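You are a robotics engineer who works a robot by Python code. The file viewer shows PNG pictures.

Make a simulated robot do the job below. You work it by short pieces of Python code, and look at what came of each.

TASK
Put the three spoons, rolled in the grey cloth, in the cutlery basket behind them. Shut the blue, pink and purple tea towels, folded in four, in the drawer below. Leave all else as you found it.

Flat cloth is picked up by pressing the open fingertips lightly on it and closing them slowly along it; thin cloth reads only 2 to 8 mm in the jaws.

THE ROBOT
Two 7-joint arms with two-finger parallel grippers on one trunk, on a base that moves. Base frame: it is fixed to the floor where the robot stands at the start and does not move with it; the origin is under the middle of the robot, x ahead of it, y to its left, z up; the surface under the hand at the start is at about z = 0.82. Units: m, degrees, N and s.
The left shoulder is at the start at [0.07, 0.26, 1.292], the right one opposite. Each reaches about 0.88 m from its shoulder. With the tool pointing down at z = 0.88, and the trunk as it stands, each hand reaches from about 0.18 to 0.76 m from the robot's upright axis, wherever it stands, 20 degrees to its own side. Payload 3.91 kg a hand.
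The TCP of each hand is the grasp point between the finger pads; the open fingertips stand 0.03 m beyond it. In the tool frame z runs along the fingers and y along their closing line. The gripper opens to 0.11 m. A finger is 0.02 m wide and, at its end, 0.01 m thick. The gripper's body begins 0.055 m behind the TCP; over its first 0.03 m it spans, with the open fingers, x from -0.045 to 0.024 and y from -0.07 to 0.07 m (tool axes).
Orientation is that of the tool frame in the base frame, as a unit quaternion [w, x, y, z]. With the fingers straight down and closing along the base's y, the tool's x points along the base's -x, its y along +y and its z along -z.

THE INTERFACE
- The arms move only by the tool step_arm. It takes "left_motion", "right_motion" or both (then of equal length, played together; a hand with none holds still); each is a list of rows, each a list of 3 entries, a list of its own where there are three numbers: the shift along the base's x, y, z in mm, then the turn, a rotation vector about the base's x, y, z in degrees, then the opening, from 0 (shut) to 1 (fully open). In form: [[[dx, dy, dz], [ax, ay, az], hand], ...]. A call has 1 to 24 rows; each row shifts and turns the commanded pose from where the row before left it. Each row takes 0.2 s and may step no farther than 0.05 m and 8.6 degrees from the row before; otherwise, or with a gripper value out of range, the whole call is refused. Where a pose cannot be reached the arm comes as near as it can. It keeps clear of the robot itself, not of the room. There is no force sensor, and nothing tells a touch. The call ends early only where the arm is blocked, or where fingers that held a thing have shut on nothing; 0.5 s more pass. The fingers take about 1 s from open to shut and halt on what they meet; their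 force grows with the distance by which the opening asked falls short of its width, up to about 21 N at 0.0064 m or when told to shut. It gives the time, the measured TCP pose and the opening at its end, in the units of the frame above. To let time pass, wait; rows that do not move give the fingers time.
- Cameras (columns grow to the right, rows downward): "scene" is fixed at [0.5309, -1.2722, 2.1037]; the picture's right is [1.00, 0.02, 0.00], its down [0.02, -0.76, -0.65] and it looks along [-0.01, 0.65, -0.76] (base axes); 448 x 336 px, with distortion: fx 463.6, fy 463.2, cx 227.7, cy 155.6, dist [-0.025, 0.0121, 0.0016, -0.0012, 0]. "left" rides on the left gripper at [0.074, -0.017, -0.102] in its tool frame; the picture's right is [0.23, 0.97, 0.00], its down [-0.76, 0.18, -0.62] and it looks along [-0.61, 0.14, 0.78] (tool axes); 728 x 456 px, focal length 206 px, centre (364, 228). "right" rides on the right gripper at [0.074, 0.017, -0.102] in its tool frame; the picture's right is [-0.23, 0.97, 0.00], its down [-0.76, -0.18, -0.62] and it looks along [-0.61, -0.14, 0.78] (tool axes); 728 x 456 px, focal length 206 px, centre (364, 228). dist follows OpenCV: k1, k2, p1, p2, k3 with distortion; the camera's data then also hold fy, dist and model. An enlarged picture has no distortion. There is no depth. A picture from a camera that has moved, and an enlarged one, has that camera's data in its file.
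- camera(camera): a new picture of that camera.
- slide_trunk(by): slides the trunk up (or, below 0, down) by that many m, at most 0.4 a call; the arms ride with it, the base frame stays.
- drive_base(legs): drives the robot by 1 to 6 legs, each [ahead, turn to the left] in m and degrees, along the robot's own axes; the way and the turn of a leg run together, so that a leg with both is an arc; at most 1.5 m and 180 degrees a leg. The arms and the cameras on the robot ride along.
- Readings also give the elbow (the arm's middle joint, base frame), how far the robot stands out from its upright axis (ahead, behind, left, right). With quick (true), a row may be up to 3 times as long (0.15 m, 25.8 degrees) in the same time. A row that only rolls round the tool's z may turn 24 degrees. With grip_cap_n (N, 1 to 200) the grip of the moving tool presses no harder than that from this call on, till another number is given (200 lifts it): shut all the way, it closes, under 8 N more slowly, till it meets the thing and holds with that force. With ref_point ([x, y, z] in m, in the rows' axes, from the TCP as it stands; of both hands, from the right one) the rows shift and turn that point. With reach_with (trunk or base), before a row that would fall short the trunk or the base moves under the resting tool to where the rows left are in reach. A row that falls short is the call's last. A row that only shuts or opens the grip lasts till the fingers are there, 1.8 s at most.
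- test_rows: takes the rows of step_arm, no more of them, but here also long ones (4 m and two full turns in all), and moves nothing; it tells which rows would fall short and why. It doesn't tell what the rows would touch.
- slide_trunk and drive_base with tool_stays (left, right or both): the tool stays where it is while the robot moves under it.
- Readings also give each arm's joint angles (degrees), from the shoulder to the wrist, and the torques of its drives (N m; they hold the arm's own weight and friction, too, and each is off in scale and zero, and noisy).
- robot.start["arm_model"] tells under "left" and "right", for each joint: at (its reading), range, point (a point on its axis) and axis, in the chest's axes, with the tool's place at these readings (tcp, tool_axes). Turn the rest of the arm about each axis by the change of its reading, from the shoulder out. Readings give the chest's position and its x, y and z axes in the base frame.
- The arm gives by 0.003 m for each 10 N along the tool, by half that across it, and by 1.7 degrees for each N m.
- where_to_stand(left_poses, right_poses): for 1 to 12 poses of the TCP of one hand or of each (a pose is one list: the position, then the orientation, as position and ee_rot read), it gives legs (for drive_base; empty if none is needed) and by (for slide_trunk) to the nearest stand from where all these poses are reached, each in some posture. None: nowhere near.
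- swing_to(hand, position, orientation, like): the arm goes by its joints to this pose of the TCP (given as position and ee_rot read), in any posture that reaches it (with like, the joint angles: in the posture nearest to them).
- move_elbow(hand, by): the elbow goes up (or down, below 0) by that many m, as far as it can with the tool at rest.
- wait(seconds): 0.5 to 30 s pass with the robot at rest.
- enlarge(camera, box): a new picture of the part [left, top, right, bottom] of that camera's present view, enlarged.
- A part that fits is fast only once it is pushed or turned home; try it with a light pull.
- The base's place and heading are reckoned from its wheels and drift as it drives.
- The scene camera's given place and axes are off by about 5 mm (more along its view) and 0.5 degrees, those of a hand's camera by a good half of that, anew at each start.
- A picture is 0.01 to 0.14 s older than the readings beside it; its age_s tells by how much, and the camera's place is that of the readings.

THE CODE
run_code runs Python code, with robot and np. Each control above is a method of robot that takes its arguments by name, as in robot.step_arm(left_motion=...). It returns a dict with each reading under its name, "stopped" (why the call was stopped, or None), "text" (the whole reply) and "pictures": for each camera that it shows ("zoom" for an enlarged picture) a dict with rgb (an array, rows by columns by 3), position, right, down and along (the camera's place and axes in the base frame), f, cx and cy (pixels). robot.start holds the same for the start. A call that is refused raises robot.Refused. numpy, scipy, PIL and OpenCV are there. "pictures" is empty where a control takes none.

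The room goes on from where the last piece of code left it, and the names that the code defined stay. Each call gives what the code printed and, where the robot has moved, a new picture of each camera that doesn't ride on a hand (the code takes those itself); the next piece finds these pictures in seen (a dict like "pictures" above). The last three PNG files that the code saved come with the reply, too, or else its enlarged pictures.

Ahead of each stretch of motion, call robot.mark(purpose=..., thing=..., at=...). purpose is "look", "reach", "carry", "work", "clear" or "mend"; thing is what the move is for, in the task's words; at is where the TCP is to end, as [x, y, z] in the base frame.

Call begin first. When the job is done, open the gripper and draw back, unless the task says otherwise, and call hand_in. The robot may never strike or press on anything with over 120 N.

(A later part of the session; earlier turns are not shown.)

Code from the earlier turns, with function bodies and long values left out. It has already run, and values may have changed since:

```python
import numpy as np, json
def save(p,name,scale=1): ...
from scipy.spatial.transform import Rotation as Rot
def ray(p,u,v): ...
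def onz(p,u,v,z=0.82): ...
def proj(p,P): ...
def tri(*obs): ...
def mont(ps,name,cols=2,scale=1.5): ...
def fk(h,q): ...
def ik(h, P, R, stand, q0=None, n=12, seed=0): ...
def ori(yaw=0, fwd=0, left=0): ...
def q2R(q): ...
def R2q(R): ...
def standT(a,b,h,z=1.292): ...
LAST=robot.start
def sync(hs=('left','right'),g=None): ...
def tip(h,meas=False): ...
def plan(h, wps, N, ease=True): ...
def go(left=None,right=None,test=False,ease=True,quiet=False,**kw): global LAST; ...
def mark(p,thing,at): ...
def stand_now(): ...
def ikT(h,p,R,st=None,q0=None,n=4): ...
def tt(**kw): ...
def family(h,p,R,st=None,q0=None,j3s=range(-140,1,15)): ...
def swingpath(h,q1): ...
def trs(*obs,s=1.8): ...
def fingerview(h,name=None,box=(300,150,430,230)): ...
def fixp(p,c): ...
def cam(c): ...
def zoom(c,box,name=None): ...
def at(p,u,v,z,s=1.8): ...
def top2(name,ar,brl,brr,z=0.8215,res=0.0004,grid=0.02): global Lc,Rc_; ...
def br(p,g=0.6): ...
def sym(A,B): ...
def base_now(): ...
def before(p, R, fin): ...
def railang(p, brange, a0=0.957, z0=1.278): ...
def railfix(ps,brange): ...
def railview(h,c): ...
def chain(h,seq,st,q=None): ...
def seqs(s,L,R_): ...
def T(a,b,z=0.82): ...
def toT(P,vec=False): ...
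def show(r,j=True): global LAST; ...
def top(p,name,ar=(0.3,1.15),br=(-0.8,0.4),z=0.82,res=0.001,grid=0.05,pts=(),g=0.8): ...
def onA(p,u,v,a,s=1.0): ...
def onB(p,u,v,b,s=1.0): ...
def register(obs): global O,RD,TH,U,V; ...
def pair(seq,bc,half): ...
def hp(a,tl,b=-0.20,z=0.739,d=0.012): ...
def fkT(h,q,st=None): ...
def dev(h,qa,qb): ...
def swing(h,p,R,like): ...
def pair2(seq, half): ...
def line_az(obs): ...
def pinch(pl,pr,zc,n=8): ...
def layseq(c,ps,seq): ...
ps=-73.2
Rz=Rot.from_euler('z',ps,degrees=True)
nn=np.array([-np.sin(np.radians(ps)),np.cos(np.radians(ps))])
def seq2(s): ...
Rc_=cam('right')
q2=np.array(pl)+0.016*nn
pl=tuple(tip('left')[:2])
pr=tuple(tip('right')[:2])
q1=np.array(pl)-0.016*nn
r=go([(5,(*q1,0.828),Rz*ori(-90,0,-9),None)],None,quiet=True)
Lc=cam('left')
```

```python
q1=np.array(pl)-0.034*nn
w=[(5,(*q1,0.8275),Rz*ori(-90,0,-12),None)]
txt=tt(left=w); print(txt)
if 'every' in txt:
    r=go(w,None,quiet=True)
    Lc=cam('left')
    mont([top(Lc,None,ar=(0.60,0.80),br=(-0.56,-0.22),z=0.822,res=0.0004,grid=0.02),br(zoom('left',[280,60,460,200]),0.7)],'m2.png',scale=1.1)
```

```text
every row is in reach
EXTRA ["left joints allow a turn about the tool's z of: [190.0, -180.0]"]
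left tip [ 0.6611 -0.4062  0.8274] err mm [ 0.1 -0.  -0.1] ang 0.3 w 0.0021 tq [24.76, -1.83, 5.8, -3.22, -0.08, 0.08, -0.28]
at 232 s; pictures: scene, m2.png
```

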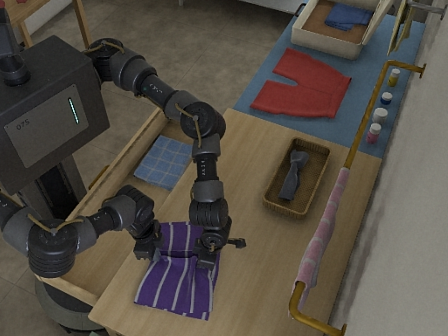

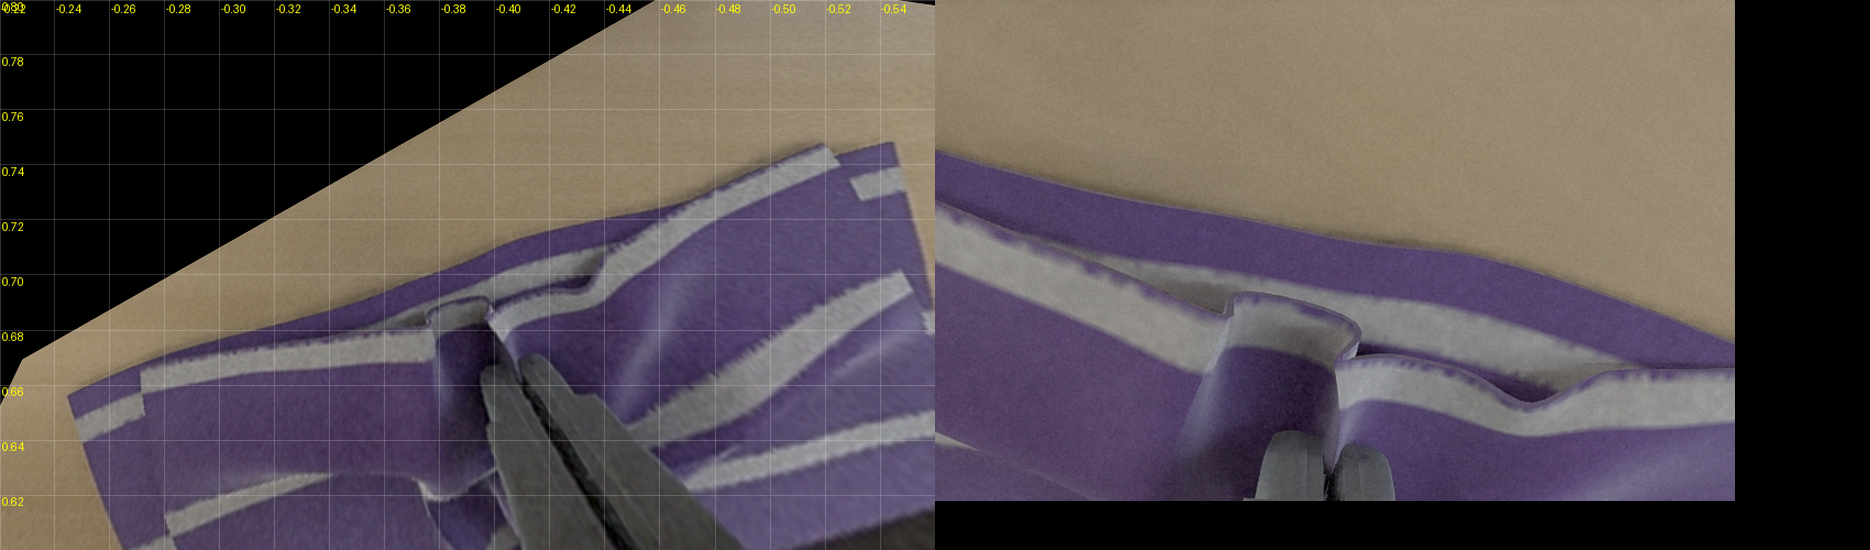

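```python
q1=np.array(pl)-0.026*nn; edge=np.array([0.709,-0.3945]); q2=edge-0.0135*nn
r=go([(3,(*q1,0.8275),Rz*ori(-90,0,-13),None),(5,(*q1,0.832),None,0.02),(8,(*(q2+0.002*nn),0.838),Rz*ori(-90,0,-14),0.044)],None,quiet=True)
Lc=cam('left')
mont([top(Lc,None,ar=(0.60,0.80),br=(-0.56,-0.22),z=0.822,res=0.0004,grid=0.02,pts=[q2+0.01*nn+s*0.022*np.array([nn[1],-nn[0]]) for s in(-1,1)]),br(zoom('left',[280,100,460,220]),0.7)],'m2.png',scale=1.1)
```

```text
EXTRA ["left joints allow a turn about the tool's z of: [180.0, -200.0]"]
left tip [ 0.6978 -0.3982  0.8385] err mm [-0.1 -0.4  0.5] ang 0.3 w 0.0441 tq [24.39, -1.95, 2.54, -4.52, -0.03, -0.02, -0.24]
at 234 s; pictures: scene, m2.png
```

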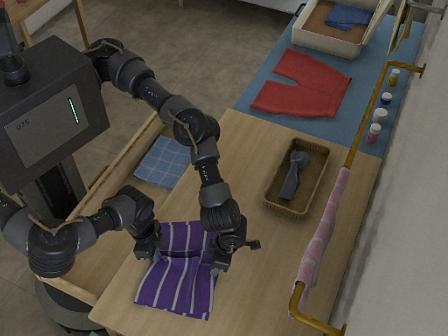

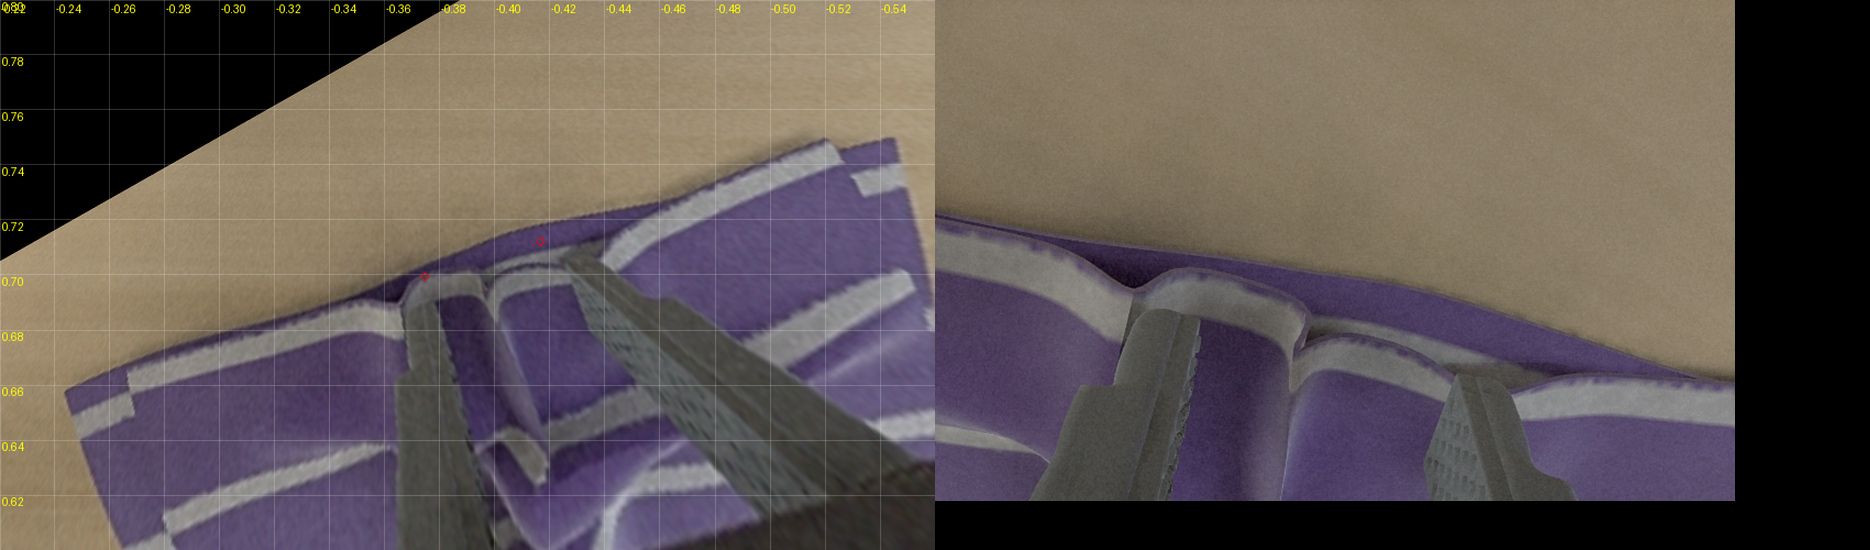

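```python
q2=np.array([0.6984,-0.3978]); Rq=Rot.from_euler('z',ps-3,degrees=True)*ori(-90,0,-14)
r=go([(3,(*q2,0.827),Rq,None),(5,(*q2,0.8214),None,None)],None,quiet=True,ease=False)
A=br(zoom('left',[280,110,460,230]),0.7)
r=go([(9,(*q2,0.8211),None,0.0),(11,(*q2,0.8214),None,0.0)],None,quiet=True,ease=False)
Lc=cam('left')
mont([A,br(zoom('left',[280,110,460,230]),0.7),top(Lc,None,ar=(0.60,0.80),br=(-0.56,-0.22),z=0.822,res=0.0004,grid=0.02)],'m2.png',scale=1.1)
```

```text
EXTRA ["left joints allow a turn about the tool's z of: [180.0, -200.0]"]
left tip [ 0.6985 -0.3979  0.8243] err mm [ 0.1 -0.1  2.9] ang 0.3 w 0.0441 tq [22.8, -3.31, 2.02, -4.81, 0.17, -0.06, -0.28]
EXTRA ["left joints allow a turn about the tool's z of: [180.0, -200.0]"]
left tip [ 0.6993 -0.3988  0.8243] err mm [ 0.9 -1.   2.9] ang 0.2 w 0.0036 tq [22.91, -2.3, 2.17, -4.82, -0.37, -0.17, -0.37]
at 239 s; pictures: scene, m2.png
```

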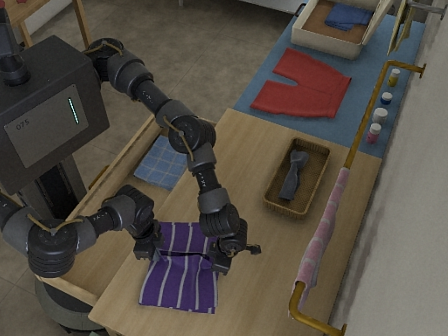

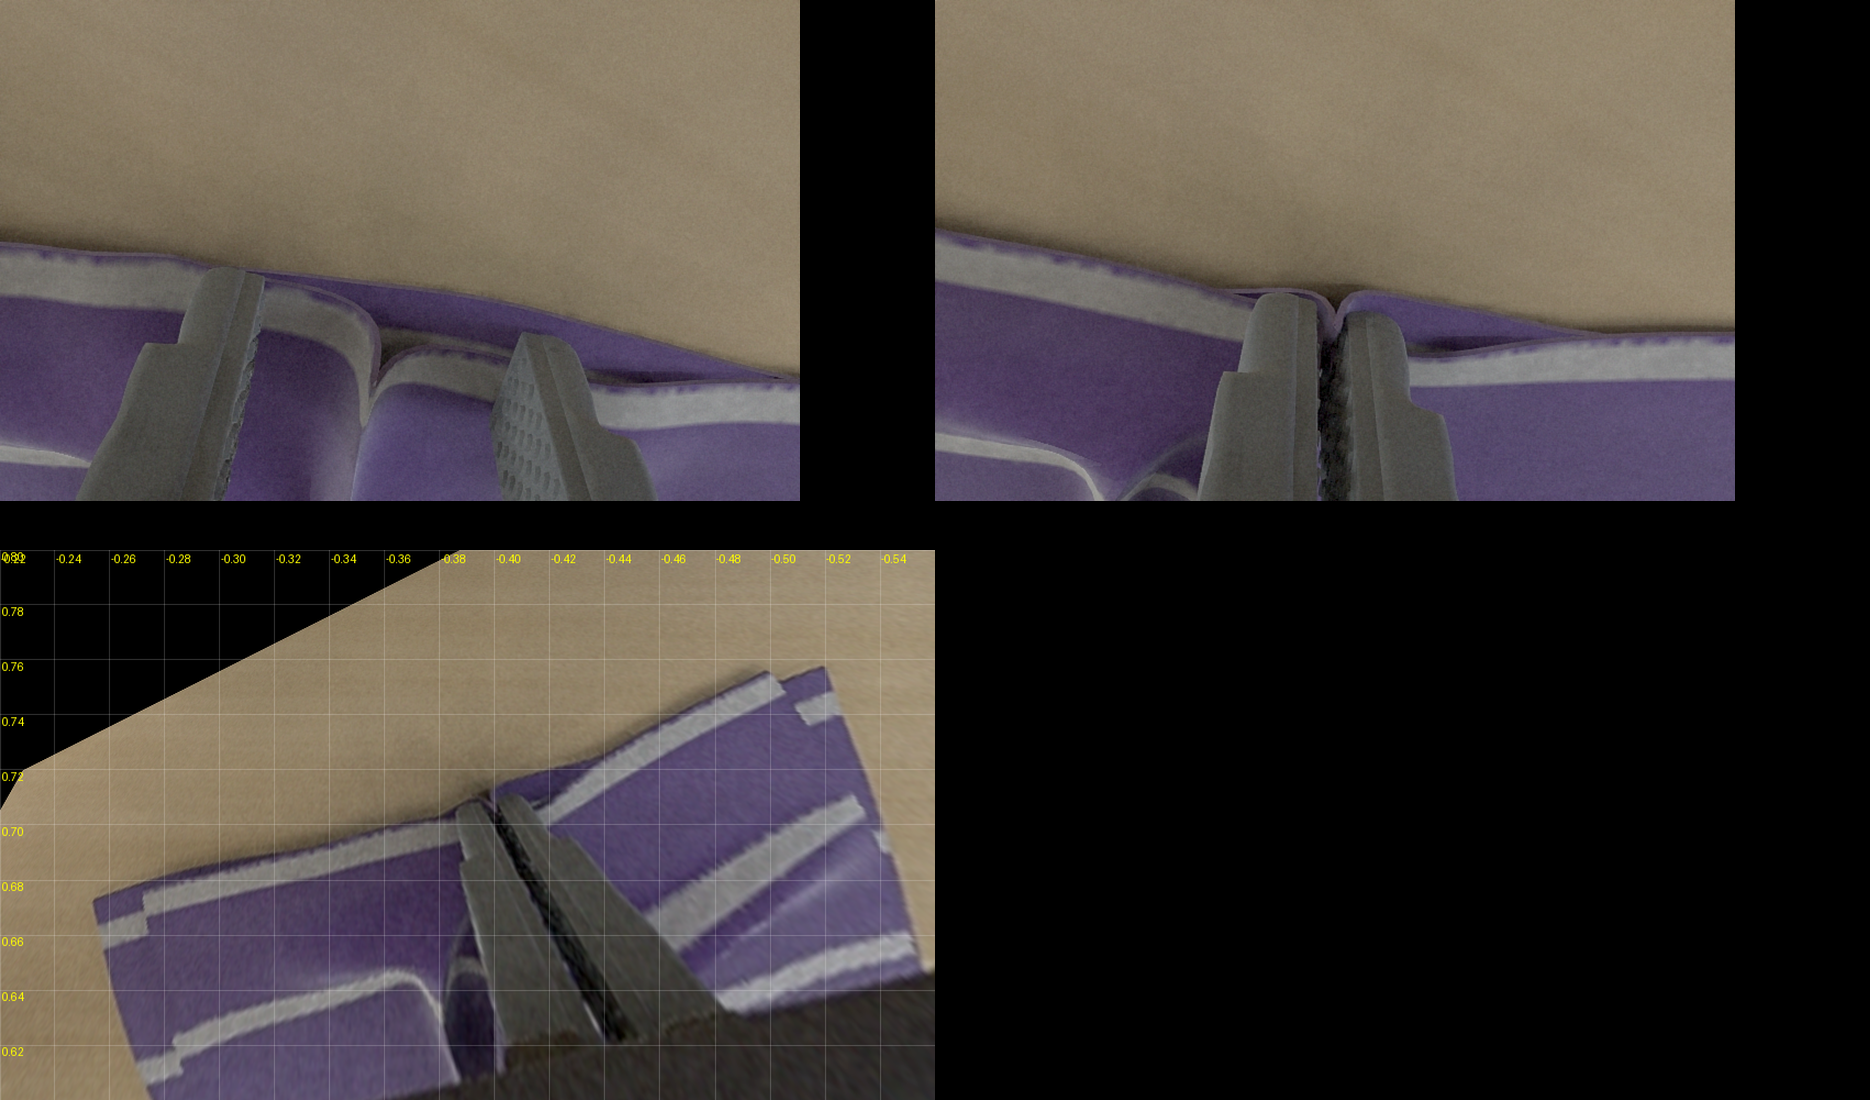

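```python
A_=tip('left');B_=tip('right'); c=(A_+B_)/2; d=A_-B_; ps=-np.degrees(np.arctan2(d[0],d[1])); half=np.hypot(d[0],d[1])/2+0.002; print(c,ps,half)
mark('carry','purple tea towel',(0.25,-0.48,0.71))
bc=-0.49
head=[(2,c[0],c[1],0.835,ps,0,None,13,8),(9,c[0],c[1],0.985,ps,0,None,6,6)]
head2=[(13,0.56,-0.44,0.99,-45,0,None,6,4),(17,0.48,-0.47,0.99,-18,0,None,7,2),(20,0.41,bc,0.975,0,0,None,8,0),(25,0.402,bc,0.875,0,0,None,10,0)]
tail=[(28,0.392,bc,0.842,0,0,None,10,0),(37,0.29,bc,0.742,0,0,None,12,0),(40,0.265,bc,0.716,0,0,None,12,0),(44,0.24,bc,0.72,0,-5,None,12,0)]
t=go(*pair2(head+head2+tail,half),test=True)
r=go(*pair2(head,half),quiet=True)
mont([br(zoom('left',[260,60,480,230]),0.7),br(zoom('right',[260,60,480,230]),0.7),br(zoom('scene',[130,190,260,325]),0.7)],'m1.png',scale=1.2)
```

```text
[ 0.61145948 -0.42145238  0.82499816] -74.78087550404548 0.09210043816439793
left rows 44 max step 41.1 mm 7.4 deg
right rows 44 max step 30.2 mm 7.5 deg
every row is in reach
EXTRA ["left joints allow a turn about the tool's z of: [190.0, -180.0]", "right joints allow a turn about the tool's z of: [10.0, -350.0]"]
left tip [ 0.7004 -0.3968  0.9854] err mm [0.1 0.4 0.4] ang 0.1 w 0.0036 tq [24.85, -1.91, 4.66, -4.81, -0.08, 0.08, -0.3]
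right tip [ 0.5223 -0.4455  0.9851] err mm [-0.3  0.1  0.1] ang 0.4 w 0.0039 tq [19.13, 1.64, 7.7, -1.89, -0.08, -0.07, -0.18]
at 243 s; pictures: scene, m1.png
```

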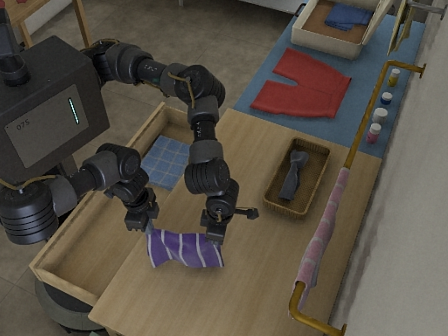

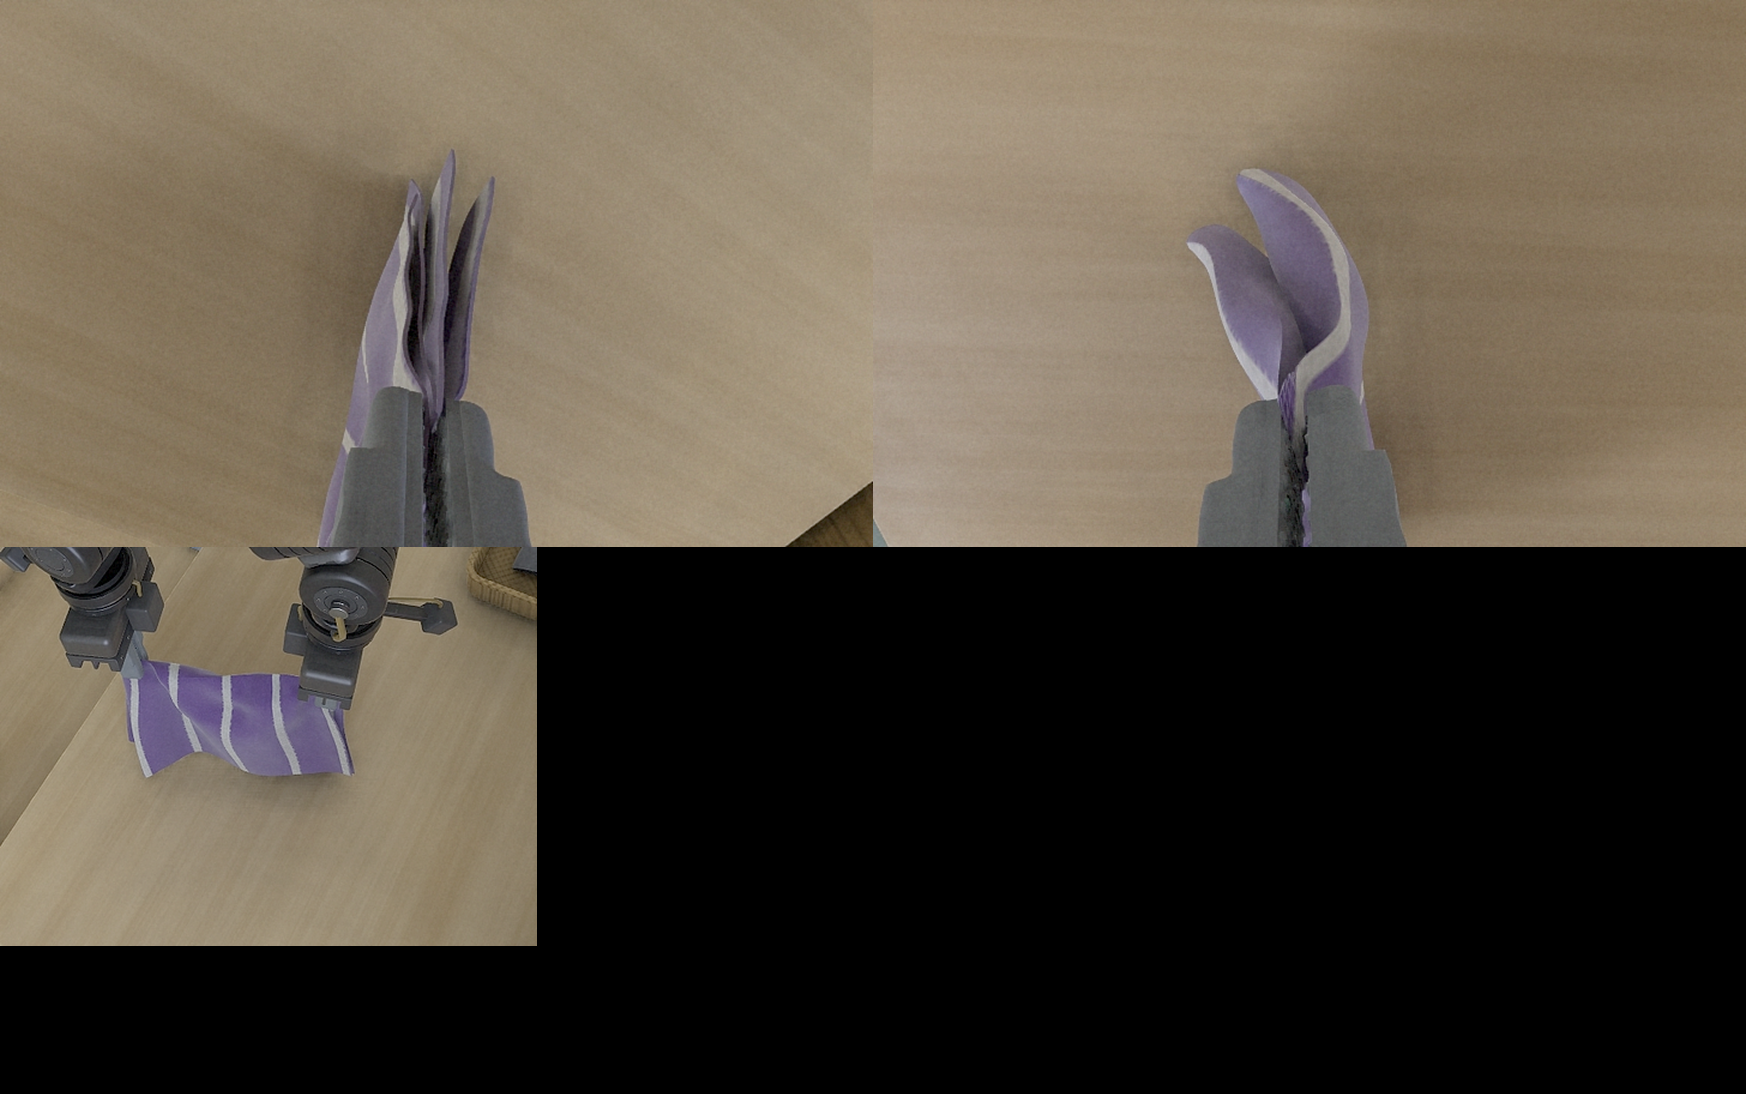

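```python
half+=0.003
r=go(*pair2([(t-9,*x) for t,*x in head2],half))
Lc=cam('left');Rc_=cam('right');mont([br(Lc,0.8),br(Rc_,0.8),br(zoom('scene',[20,170,180,330]),0.8)],'m1.png',scale=1.3)
```

```text
EXTRA ["left joints allow a turn about the tool's z of: [310.0, -30.0]", "right joints allow a turn about the tool's z of: [80.0, -260.0]"]
t 247.0 stopped None
left z [ 0.   -0.18 -0.98] x [-0.    0.98 -0.18] w 0.0036 [89.5, 6.3, -109.1, 132.7, -69.3, -21.0, 139.2] [ 0.58 -0.21  1.23]
right z [ 0.  0. -1.] x [-0.01 -1.   -0.  ] w 0.0036 [96.3, 16.6, -117.0, 127.2, -66.1, -9.8, 91.2] [ 0.4  -0.8   1.27]
base [  0.076  -0.347 -16.165   1.242]
left tip [ 0.4009 -0.3954  0.8755] err mm [-1.1 -0.5  0.5] ang 0.3 w 0.0036 tq [16.67, -2.01, 5.01, -0.24, -0.18, 0.19, -0.33]
right tip [ 0.4012 -0.585   0.8743] err mm [-0.8  0.1 -0.7] ang 0.3 w 0.0036 tq [18.62, 0.15, 5.7, 0.63, -0.74, 0.02, -0.16]
at 248 s; pictures: scene, m1.png
```

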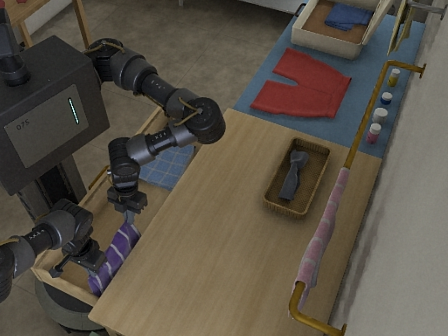

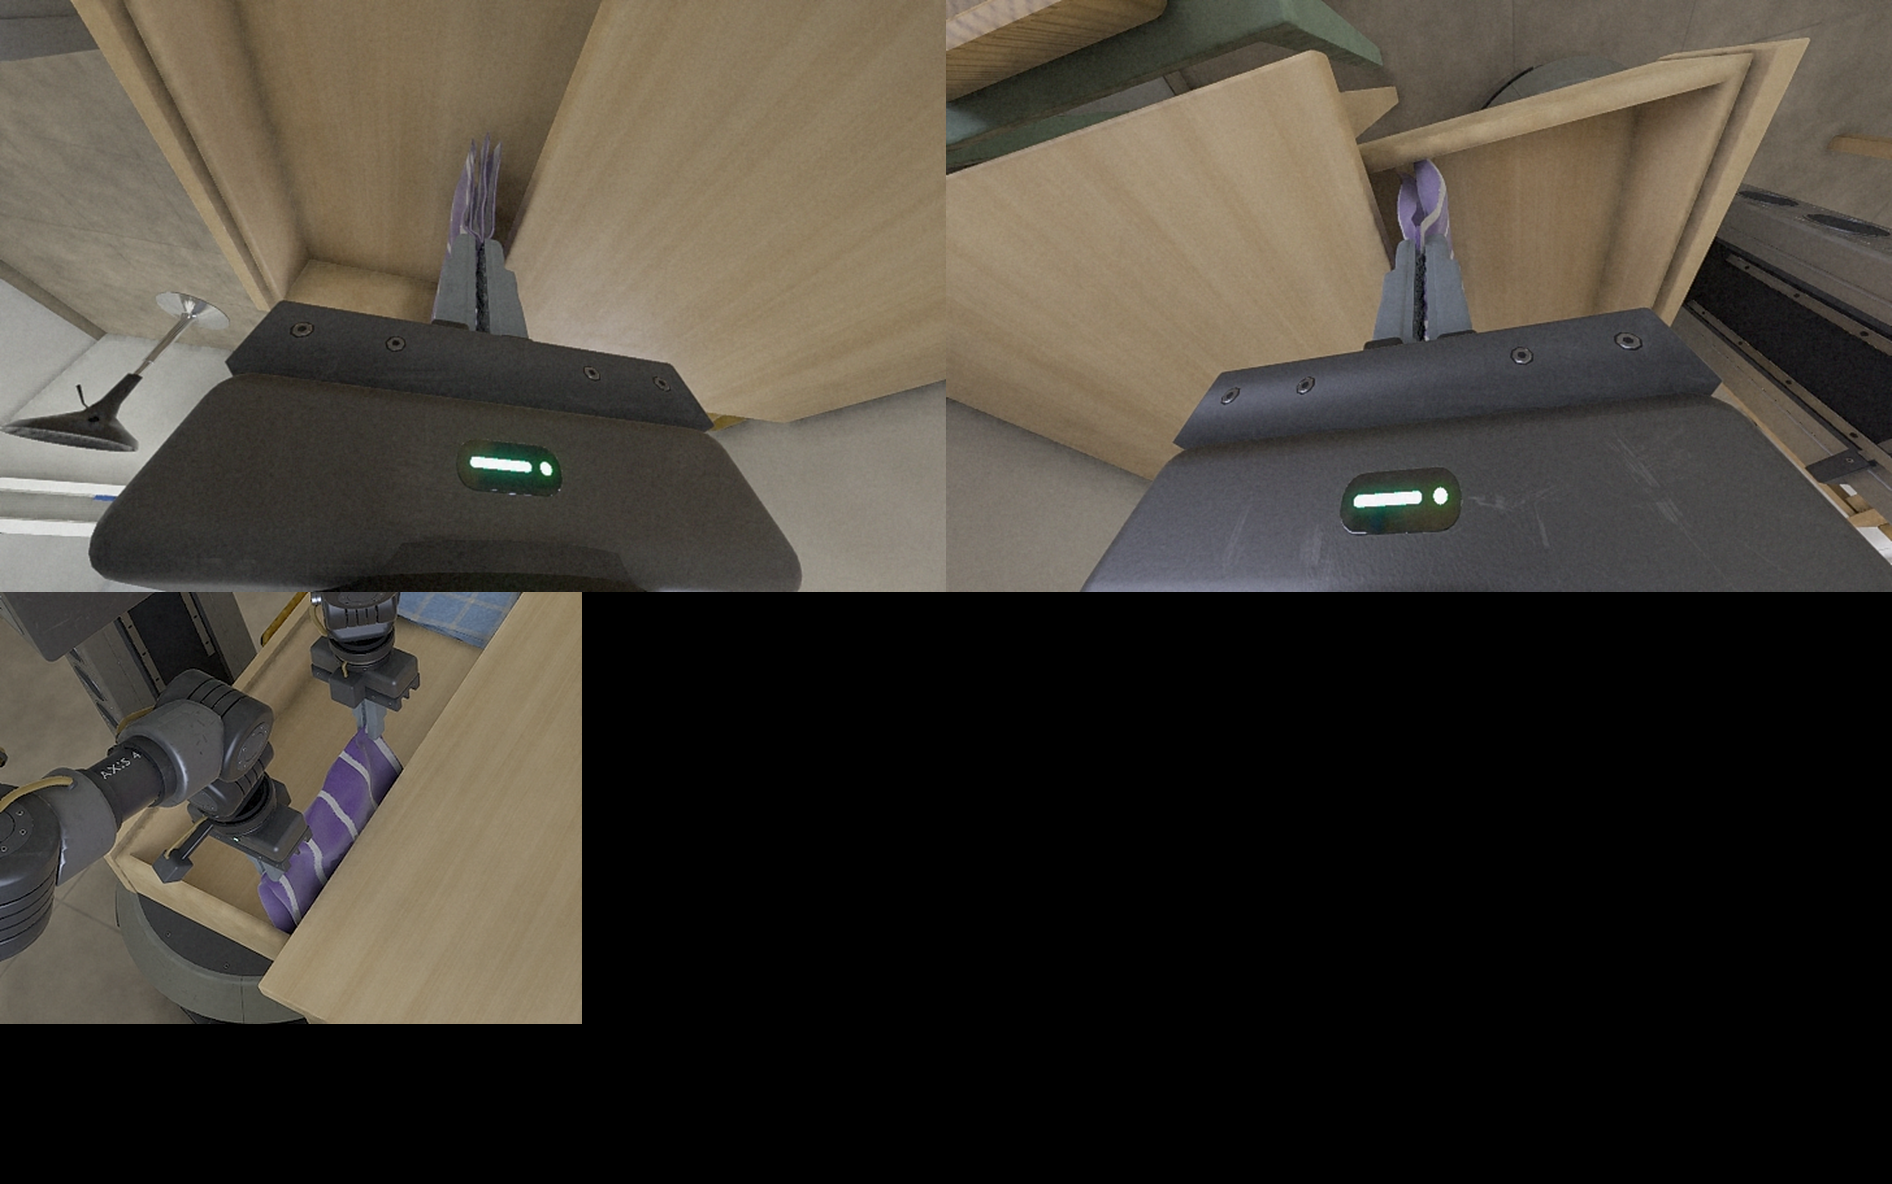

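```python
for z in (0.775,0.785): print(z,'wall inner top',at(Rc_,1500-946,144,z,1.3),at(Rc_,1724-946,84,z,1.3),'panel outer corner',at(Rc_,1809-946,39,0.795,1.3))
for z in (0.69,0.70): print(z,'floor corner',at(Lc,311,259,z,1.3),'floor line',at(Lc,400,275,z,1.3))
print('table corner',at(Rc_,1325-946,54,0.82,1.3),'edge',at(Lc,560,110,0.82,1.3))
print('corner tri',trs((Lc,311*1.8/1.3,259*1.8/1.3),(Rc_,(1636-946)*1.8/1.3,108*1.8/1.3)))
```

```text
0.775 wall inner top [ 0.3351 -0.6088  0.775 ] [ 0.1853 -0.6098  0.775 ] panel outer corner [ 0.1645 -0.6256  0.795 ]
0.785 wall inner top [ 0.3374 -0.611   0.785 ] [ 0.194  -0.6118  0.785 ] panel outer corner [ 0.1645 -0.6256  0.795 ]
0.69 floor corner [ 0.1908 -0.6177  0.69  ] floor line [ 0.3244 -0.6159  0.69  ]
0.7 floor corner [ 0.1971 -0.6072  0.7   ] floor line [ 0.3263 -0.6055  0.7   ]
table corner [ 0.4313 -0.6812  0.82  ] edge [ 0.4311 -0.3309  0.82  ]
corner tri (array([ 0.202 , -0.5961,  0.7113]), [0.0018, 0.0018])
at 248 s; pictures: none, as the robot has not moved
```

```python
bc=-0.478
lay=[(2,0.404,bc,0.862,0,0,None,10,0),(4,0.39,bc,0.842,0,0,None,10,0),(13,0.283,bc,0.74,0,3,None,12,0),(16,0.26,bc,0.716,0,4,None,12,0),(18,0.252,bc,0.713,0,2,None,12,0)]
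rel=[(2,0.247,bc,0.715,0,0,0.018,12,0),(5,0.228,bc,0.723,0,-5,None,12,0),(8,0.232,bc,0.775,0,-4,None,12,0),(12,0.31,bc+0.02,0.875,0,0,0.03,10,0)]
t=go(*pair2(lay+[(t+18,*x) for t,*x in rel],half),test=True)
if 'every row' in t['text']:
    r=go(*pair2(lay,half),quiet=True)
    mont([br(zoom('left',[250,60,560,260]),0.7),br(zoom('right',[170,60,480,260]),0.7),br(zoom('scene',[20,190,160,330]),0.8)],'m1.png',scale=1.3)
```

```text
left rows 30 max step 38.8 mm 1.7 deg
right rows 30 max step 38.8 mm 1.7 deg
left hand would fall short: row 24 (row 24: joint 2, 4 at its end (1 is at the shoulder); short by 0.024 m and 1.0 degrees; the last pose is in reach with the trunk moved by 0.05 m; with reach_with the robot looks for a place from which the rows are in reach)
at 248 s; pictures: scene
```

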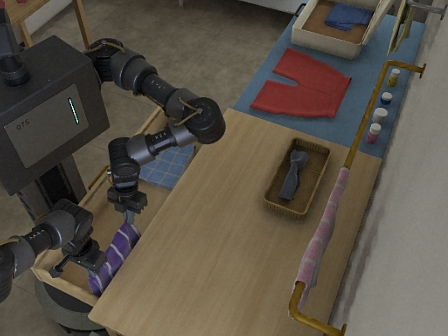

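```python
mark('carry','purple tea towel',(0.252,bc,0.713))
r=go(*pair2(lay,half),quiet=True)
pl=cam('left');pr=cam('right');ps_=cam('scene')
mont([br(pl,0.8),br(pr,0.8)],'a.png',2,1.3)
z=zoom('scene',[90,130,300,290],'b.png')
```

```text
EXTRA ["left joints allow a turn about the tool's z of: [160.0, -20.0]", "right joints allow a turn about the tool's z of: [70.0, -270.0]"]
left tip [ 0.2518 -0.3838  0.7138] err mm [-0.2 -0.9  0.8] ang 0.2 w 0.0036 tq [11.36, -5.92, 3.43, 2.18, -0.05, 0.25, -0.19]
right tip [ 0.2516 -0.5732  0.7128] err mm [-0.4 -0.1 -0.2] ang 0.3 w 0.0039 tq [14.2, -0.24, 3.45, 3.91, -0.57, 0.27, -0.16]
at 252 s; pictures: scene, a.png, b.png
```

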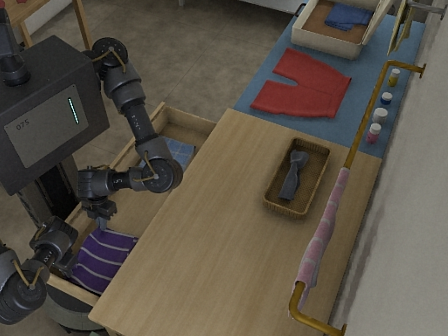

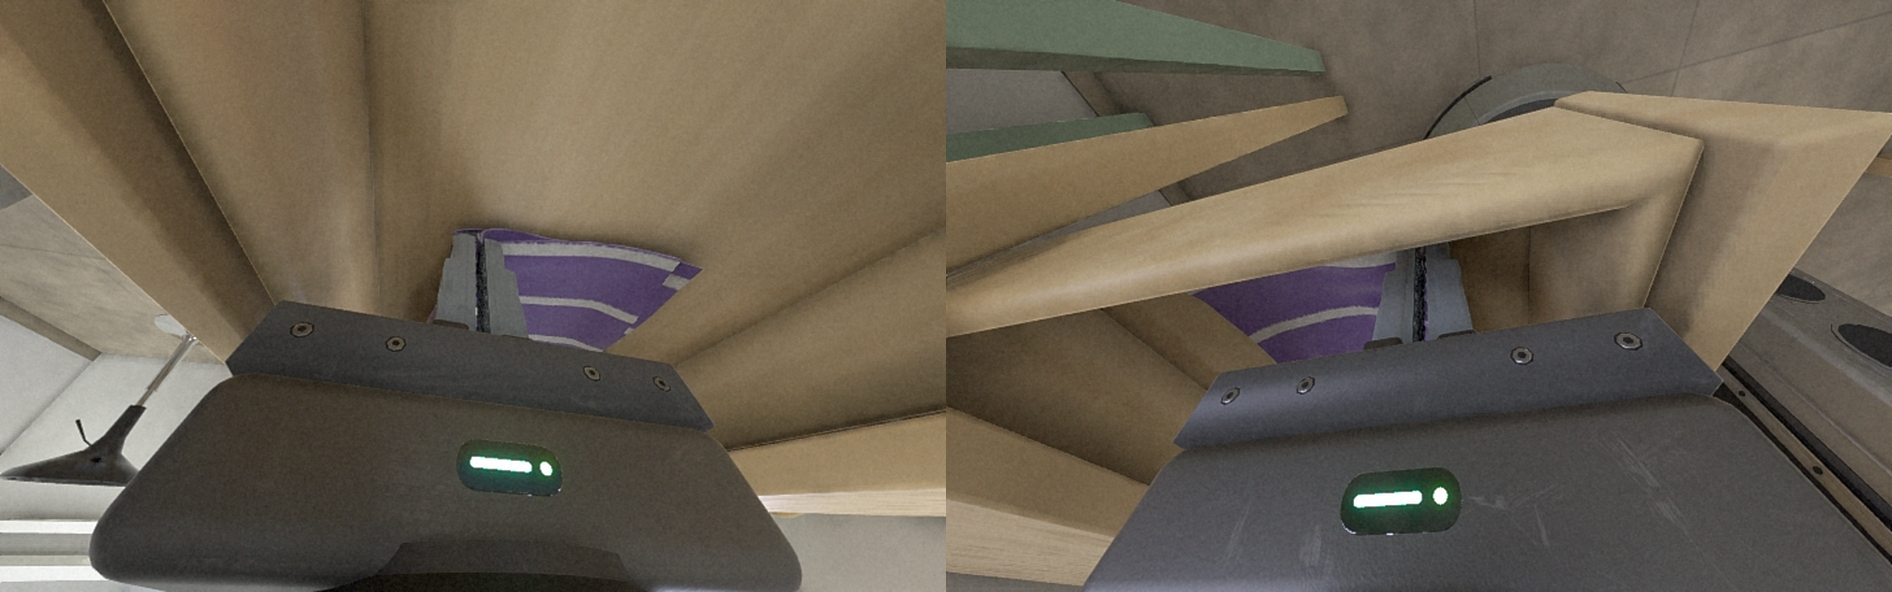

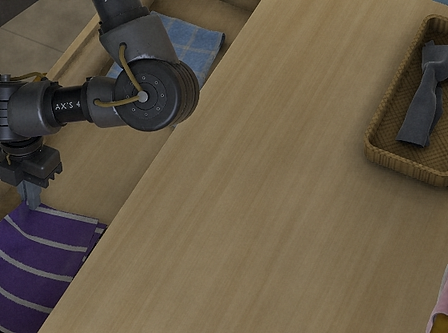

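```python
rel2=rel[:3]+[(10,0.27,bc,0.83,0,0,0.03,12,0),(14,0.37,bc+0.02,0.89,0,8,0.036,8,0)]
wl,wr=pair2(rel2,half); print(tt(left=wl,right=wr))
```

```text
right hand would fall short: row 10 (row 10: joint 3, 4 at its end (1 is at the shoulder); short by 0.012 m and 1.0 degrees; another posture of the arm reaches the last pose; with reach_with the robot looks for a place from which the rows are in reach)
at 252 s; pictures: scene
```

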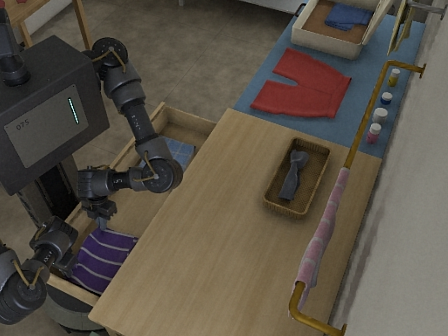

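```python
mark('clear','purple tea towel',(0.232,bc,0.92))
rel3=rel[:2]+[(8,0.236,bc,0.772,0,-2,None,12,0)]
r=go(*pair2(rel3,half),quiet=True)
pl=cam('left');pr=cam('right')
mont([br(pl,0.8),br(pr,0.8)],'a.png',2,1.3)
z=zoom('scene',[40,190,180,320],'b.png')
```

```text
EXTRA ["left joints allow a turn about the tool's z of: [330.0, 0.0]", "right joints allow a turn about the tool's z of: [60.0, -280.0]"]
left tip [ 0.2355 -0.3827  0.7692] err mm [-0.5  0.2 -2.8] ang 0.4 w 0.0177 tq [11.75, -6.45, 4.62, 1.97, 0.16, -0.3, -0.24]
right tip [ 0.2354 -0.5726  0.7719] err mm [-0.6  0.5 -0.1] ang 0.3 w 0.0177 tq [14.15, -1.12, 4.11, 4.27, -0.09, 0.11, -0.13]
at 255 s; pictures: scene, a.png, b.png
```

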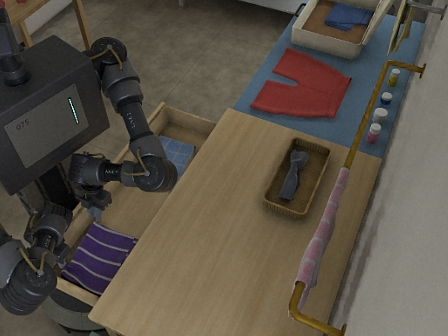

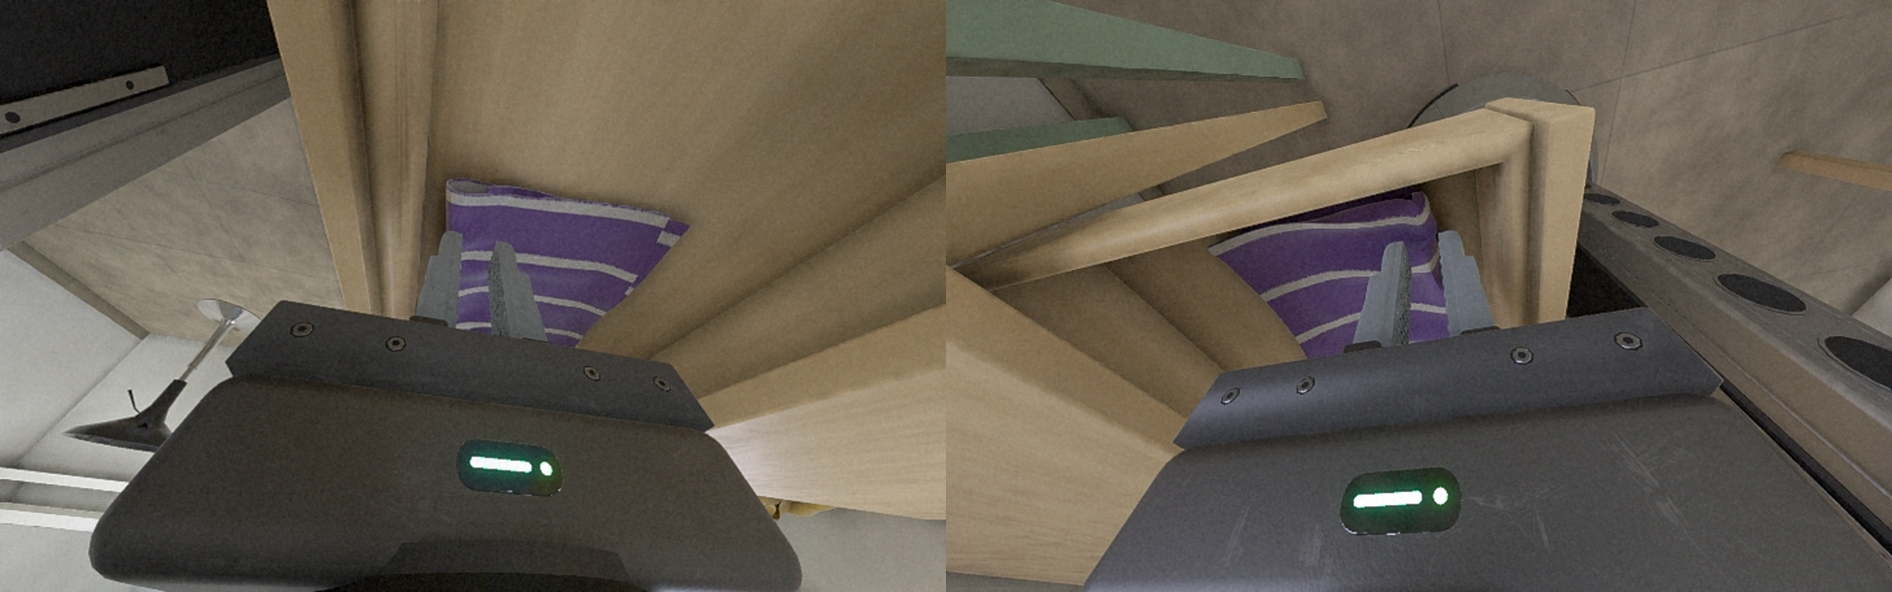

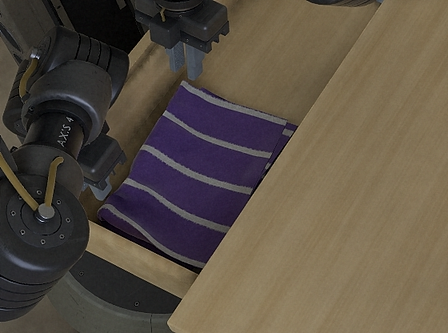

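```python
print({k:v for k,v in LAST.items() if k not in('pictures','text')})
z1=zoom('scene',[270,150,370,330]); mont([br(z1,0.8)],'a.png',1,2.0)
```

```text
{'stopped': None, 'time': 254.9, 'left_position': [0.0556, -0.4332, 0.7985], 'left_ee_rot': [0.04, 0.837, 0.536, -0.099], 'left_grip_width': 0.0177, 'left_joint angles': [67.0, -16.5, -127.1, 132.1, -76.7, -47.5, 165.0], 'left_joint torques': [11.75, -6.45, 4.62, 1.97, 0.16, -0.3, -0.24], 'left_elbow': [0.302, -0.494, 1.087], 'right_position': [-0.0254, -0.6119, 0.8019], 'right_ee_rot': [-0.01, -0.542, 0.84, 0.017], 'right_grip_width': 0.0177, 'right_joint angles': [73.1, 8.9, -129.2, 140.0, -73.6, -40.4, 114.2], 'right_joint torques': [14.15, -1.12, 4.11, 4.27, -0.09, 0.11, -0.13], 'right_elbow': [0.054, -0.84, 1.115], "left joints allow a turn about the tool's z of": [330.0, 0.0], "right joints allow a turn about the tool's z of": [60.0, -280.0], 'trunk travel left (down, up)': [-0.753, 0.187], 'robot x, y, heading': [-0.0767, -0.3378, -40.5], 'stands out': [0.51, 0.28, 0.33, 0.38], 'chest position': [-0.0786, -0.3395, 1.2428], 'chest axes': [[0.7614, -0.6483, -0.0002], [0.6483, 0.7614, 0.0], [0.0002, -0.0001, 1.0]]}
at 255 s; pictures: a.png
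```

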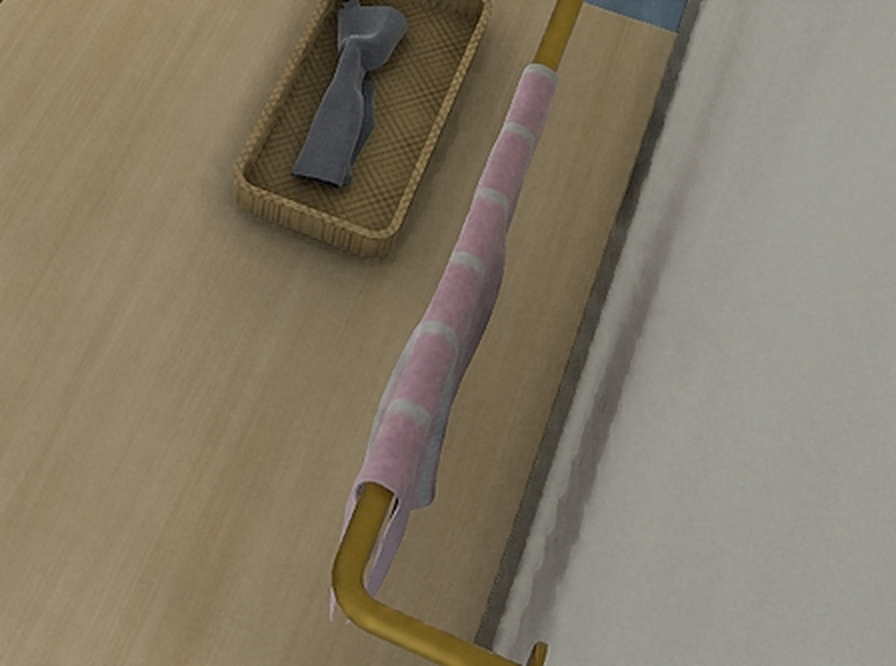

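```python
print(at(z1,541,68,1.285,2.0),at(z1,376,484,1.285,2.0))
def poses(seq,half):
    wl,wr=pair2(seq,half); return [(w[0],w[1],w[2]) for w in wl],[(w[0],w[1],w[2]) for w in wr]
bp=-0.4075; hf=0.12
for st in [(0.125,-0.36,-3,1.39),(0.135,-0.36,-3,1.42)]:
    for tl in (40,46):
        L,R_=poses([(1,0.45,bp,1.05,0,15,None),(2,0.70,bp,1.30,0,tl,None),(3,0.918,bp,1.32,0,tl,None),(4,0.96,bp,1.277,0,tl,None),(5,0.94,bp,1.33,0,tl+5,None),(6,0.92,bp,1.52,0,tl+15,None),(7,0.78,bp,1.50,0,tl+5,None)],hf)
        print('tilt',tl); seqs(st,L,R_)
```

```text
[ 0.9703 -0.2332  1.285 ] [ 0.9719 -0.5363  1.285 ]
tilt 40
(0.125, -0.36, -3, 1.39)
   left 1 [108, -14, -126, 144, -64, -26, 154] 0.0 0
   left 2 [134, 9, -118, 118, -65, -8, 108] 0.0 19
   left 3 [114, 4, -110, 55, -65, -3, 56] 0.0 19
   left 4 [104, -2, -101, 33, -64, -7, 39] 0.0 20
   left 5 [108, 5, -96, 50, -68, -16, 46] 0.0 16
   left 6 [121, 2, -86, 41, -75, -19, 38] 0.0 9
   left 7 [143, 9, -114, 84, -70, 10, 77] 0.0 14
   right 1 [117, -11, -147, 144, -36, -32, 127] 1.38 0
   right 2 [131, 19, -117, 119, -64, -12, 95] 0.0 20
   right 3 [113, 7, -108, 54, -62, -1, 47] 0.0 22
   right 4 [104, -1, -103, 30, -60, -1, 31] 0.0 22
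   right 5 [107, 8, -95, 49, -64, -13, 37] 0.0 20
   right 6 [121, 6, -88, 42, -70, -13, 32] 0.0 14
   right 7 [142, 15, -114, 85, -66, 10, 69] 0.0 18
tilt 46
(0.125, -0.36, -3, 1.39)
   left 1 [108, -14, -126, 144, -64, -26, 154] 0.0 0
   left 2 [135, 7, -120, 122, -66, -16, 114] 0.0 18
   left 3 [113, 7, -106, 64, -64, -14, 59] 0.0 20
   left 4 [103, 5, -97, 48, -62, -20, 43] 0.0 22
   left 5 [108, 8, -98, 60, -64, -23, 51] 0.0 20
   left 6 [121, 7, -89, 55, -72, -24, 46] 0.0 12
   left 7 [145, 10, -115, 91, -67, 3, 83] 0.0 17
   right 1 [117, -11, -147, 144, -36, -32, 127] 1.38 0
   right 2 [131, 18, -118, 124, -65, -20, 100] 0.0 19
   right 3 [110, 12, -102, 63, -62, -14, 48] 0.0 22
   right 4 [101, 7, -95, 46, -58, -16, 33] 0.0 26
   right 5 [106, 12, -94, 59, -60, -22, 40] 0.0 24
   right 6 [118, 11, -83, 55, -68, -24, 35] 0.0 16
   right 7 [142, 17, -112, 92, -66, 1, 72] 0.0 18
tilt 40
(0.135, -0.36, -3, 1.42)
   left 1 [102, -16, -128, 142, -68, -30, 156] 0.0 2
   left 2 [132, 8, -120, 121, -65, -12, 113] 0.0 19
   left 3 [112, 6, -109, 62, -65, -7, 60] 0.0 19
   left 4 [101, 2, -98, 43, -64, -14, 42] 0.0 20
   left 5 [107, 7, -98, 58, -67, -19, 51] 0.0 17
   left 6 [121, 6, -92, 54, -74, -18, 48] 0.0 10
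   left 7 [143, 10, -116, 91, -68, 7, 83] 0.0 16
   right 1 [109, -12, -147, 144, -43, -39, 133] 0.84 0
   right 2 [129, 18, -118, 123, -64, -16, 99] 0.0 20
   right 3 [110, 10, -105, 60, -63, -7, 49] 0.0 21
   right 4 [101, 4, -99, 41, -60, -9, 34] 0.0 24
   right 5 [106, 10, -99, 57, -61, -15, 43] 0.0 23
   right 6 [121, 10, -92, 55, -69, -14, 41] 0.0 15
   right 7 [141, 17, -114, 92, -66, 5, 73] 0.0 18
tilt 46
(0.135, -0.36, -3, 1.42)
   left 1 [102, -16, -128, 142, -68, -30, 156] 0.0 2
   left 2 [132, 4, -122, 125, -67, -20, 119] 0.0 17
   left 3 [110, 9, -106, 69, -64, -17, 62] 0.0 20
   left 4 [99, 7, -94, 54, -61, -25, 44] 0.0 23
   left 5 [105, 10, -97, 66, -64, -27, 54] 0.0 20
   left 6 [118, 10, -88, 63, -73, -28, 51] 0.0 11
   left 7 [144, 10, -116, 97, -67, -1, 88] 0.0 17
   right 1 [109, -12, -147, 144, -43, -39, 133] 0.84 0
   right 2 [129, 16, -120, 127, -65, -25, 104] 0.0 17
   right 3 [107, 14, -101, 68, -61, -18, 50] 0.0 23
   right 4 [98, 10, -92, 52, -57, -22, 34] 0.0 27
   right 5 [103, 14, -93, 65, -59, -26, 42] 0.0 25
   right 6 [116, 14, -85, 64, -68, -26, 41] 0.0 16
   right 7 [140, 19, -112, 98, -66, -3, 77] 0.0 18
at 255 s; pictures: none, as the robot has not moved
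```

```python
bp=-0.405; hf=0.124
mark('clear','purple tea towel',(0.236,bc,0.92))
r=robot.slide_trunk(by=0.155); LAST=r; sync()
mark('reach','pink tea towel',(0.92,bp,1.323))
r=robot.drive_base(legs=[[0.053,13.0]]); show(r); sync()
print(tip('left'),tip('right'),r['text'][-400:])
pl=cam('left');pr=cam('right')
mont([br(pl,0.8),br(pr,0.8)],'a.png',2,1.3)
pre=[(4,0.42,bp-0.02,0.945,0,6,0.022,9,0),(9,0.57,bp,1.06,0,18,0.03,4,0),(16,0.76,bp,1.29,0,34,0.036,0,0),(21,0.885,bp,1.335,0,40,0.036,0,0),(23,0.915,bp,1.329,0,40,0.036,0,0)]
wl,wr=pair2(pre,hf); print(tt(left=wl,right=wr))
```

```text
t 259.6 stopped None
left z [ 0.01 -0.21 -0.98] x [-0.22  0.95 -0.21] w 0.0177 [67.4, -16.8, -127.2, 132.2, -76.4, -47.4, 165.2] [ 0.53 -0.25  1.24]
right z [-0.03 -0.01 -1.  ] x [ 0.23 -0.97  0.  ] w 0.0177 [73.6, 8.4, -129.6, 140.1, -73.3, -40.4, 114.7] [ 0.54 -0.67  1.27]
base [ 0.128 -0.356 -3.265  1.397]
[ 0.29245089 -0.35580735  0.92419302] [ 0.33579345 -0.53975951  0.9268174 ] -129.6, 140.1, -73.3, -40.4, 114.7]
right_joint torques: [14.35, -1.25, 4.29, 4.14, -0.07, 0.01, -0.14]
right_elbow: [0.211, -0.825, 1.271]
trunk travel left (down, up): [-0.907, 0.033]
robot x, y, heading: [-0.0344, -0.37, -27.6]
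stands out: [0.51, 0.28, 0.33, 0.38]
chest position: [-0.035, -0.3699, 1.3967]
chest axes: [[0.8883, -0.4593, 0.0006], [0.4593, 0.8883, 0.0007], [-0.0009, -0.0004, 1.0]]
every row is in reach
at 260 s; pictures: scene, a.png
```

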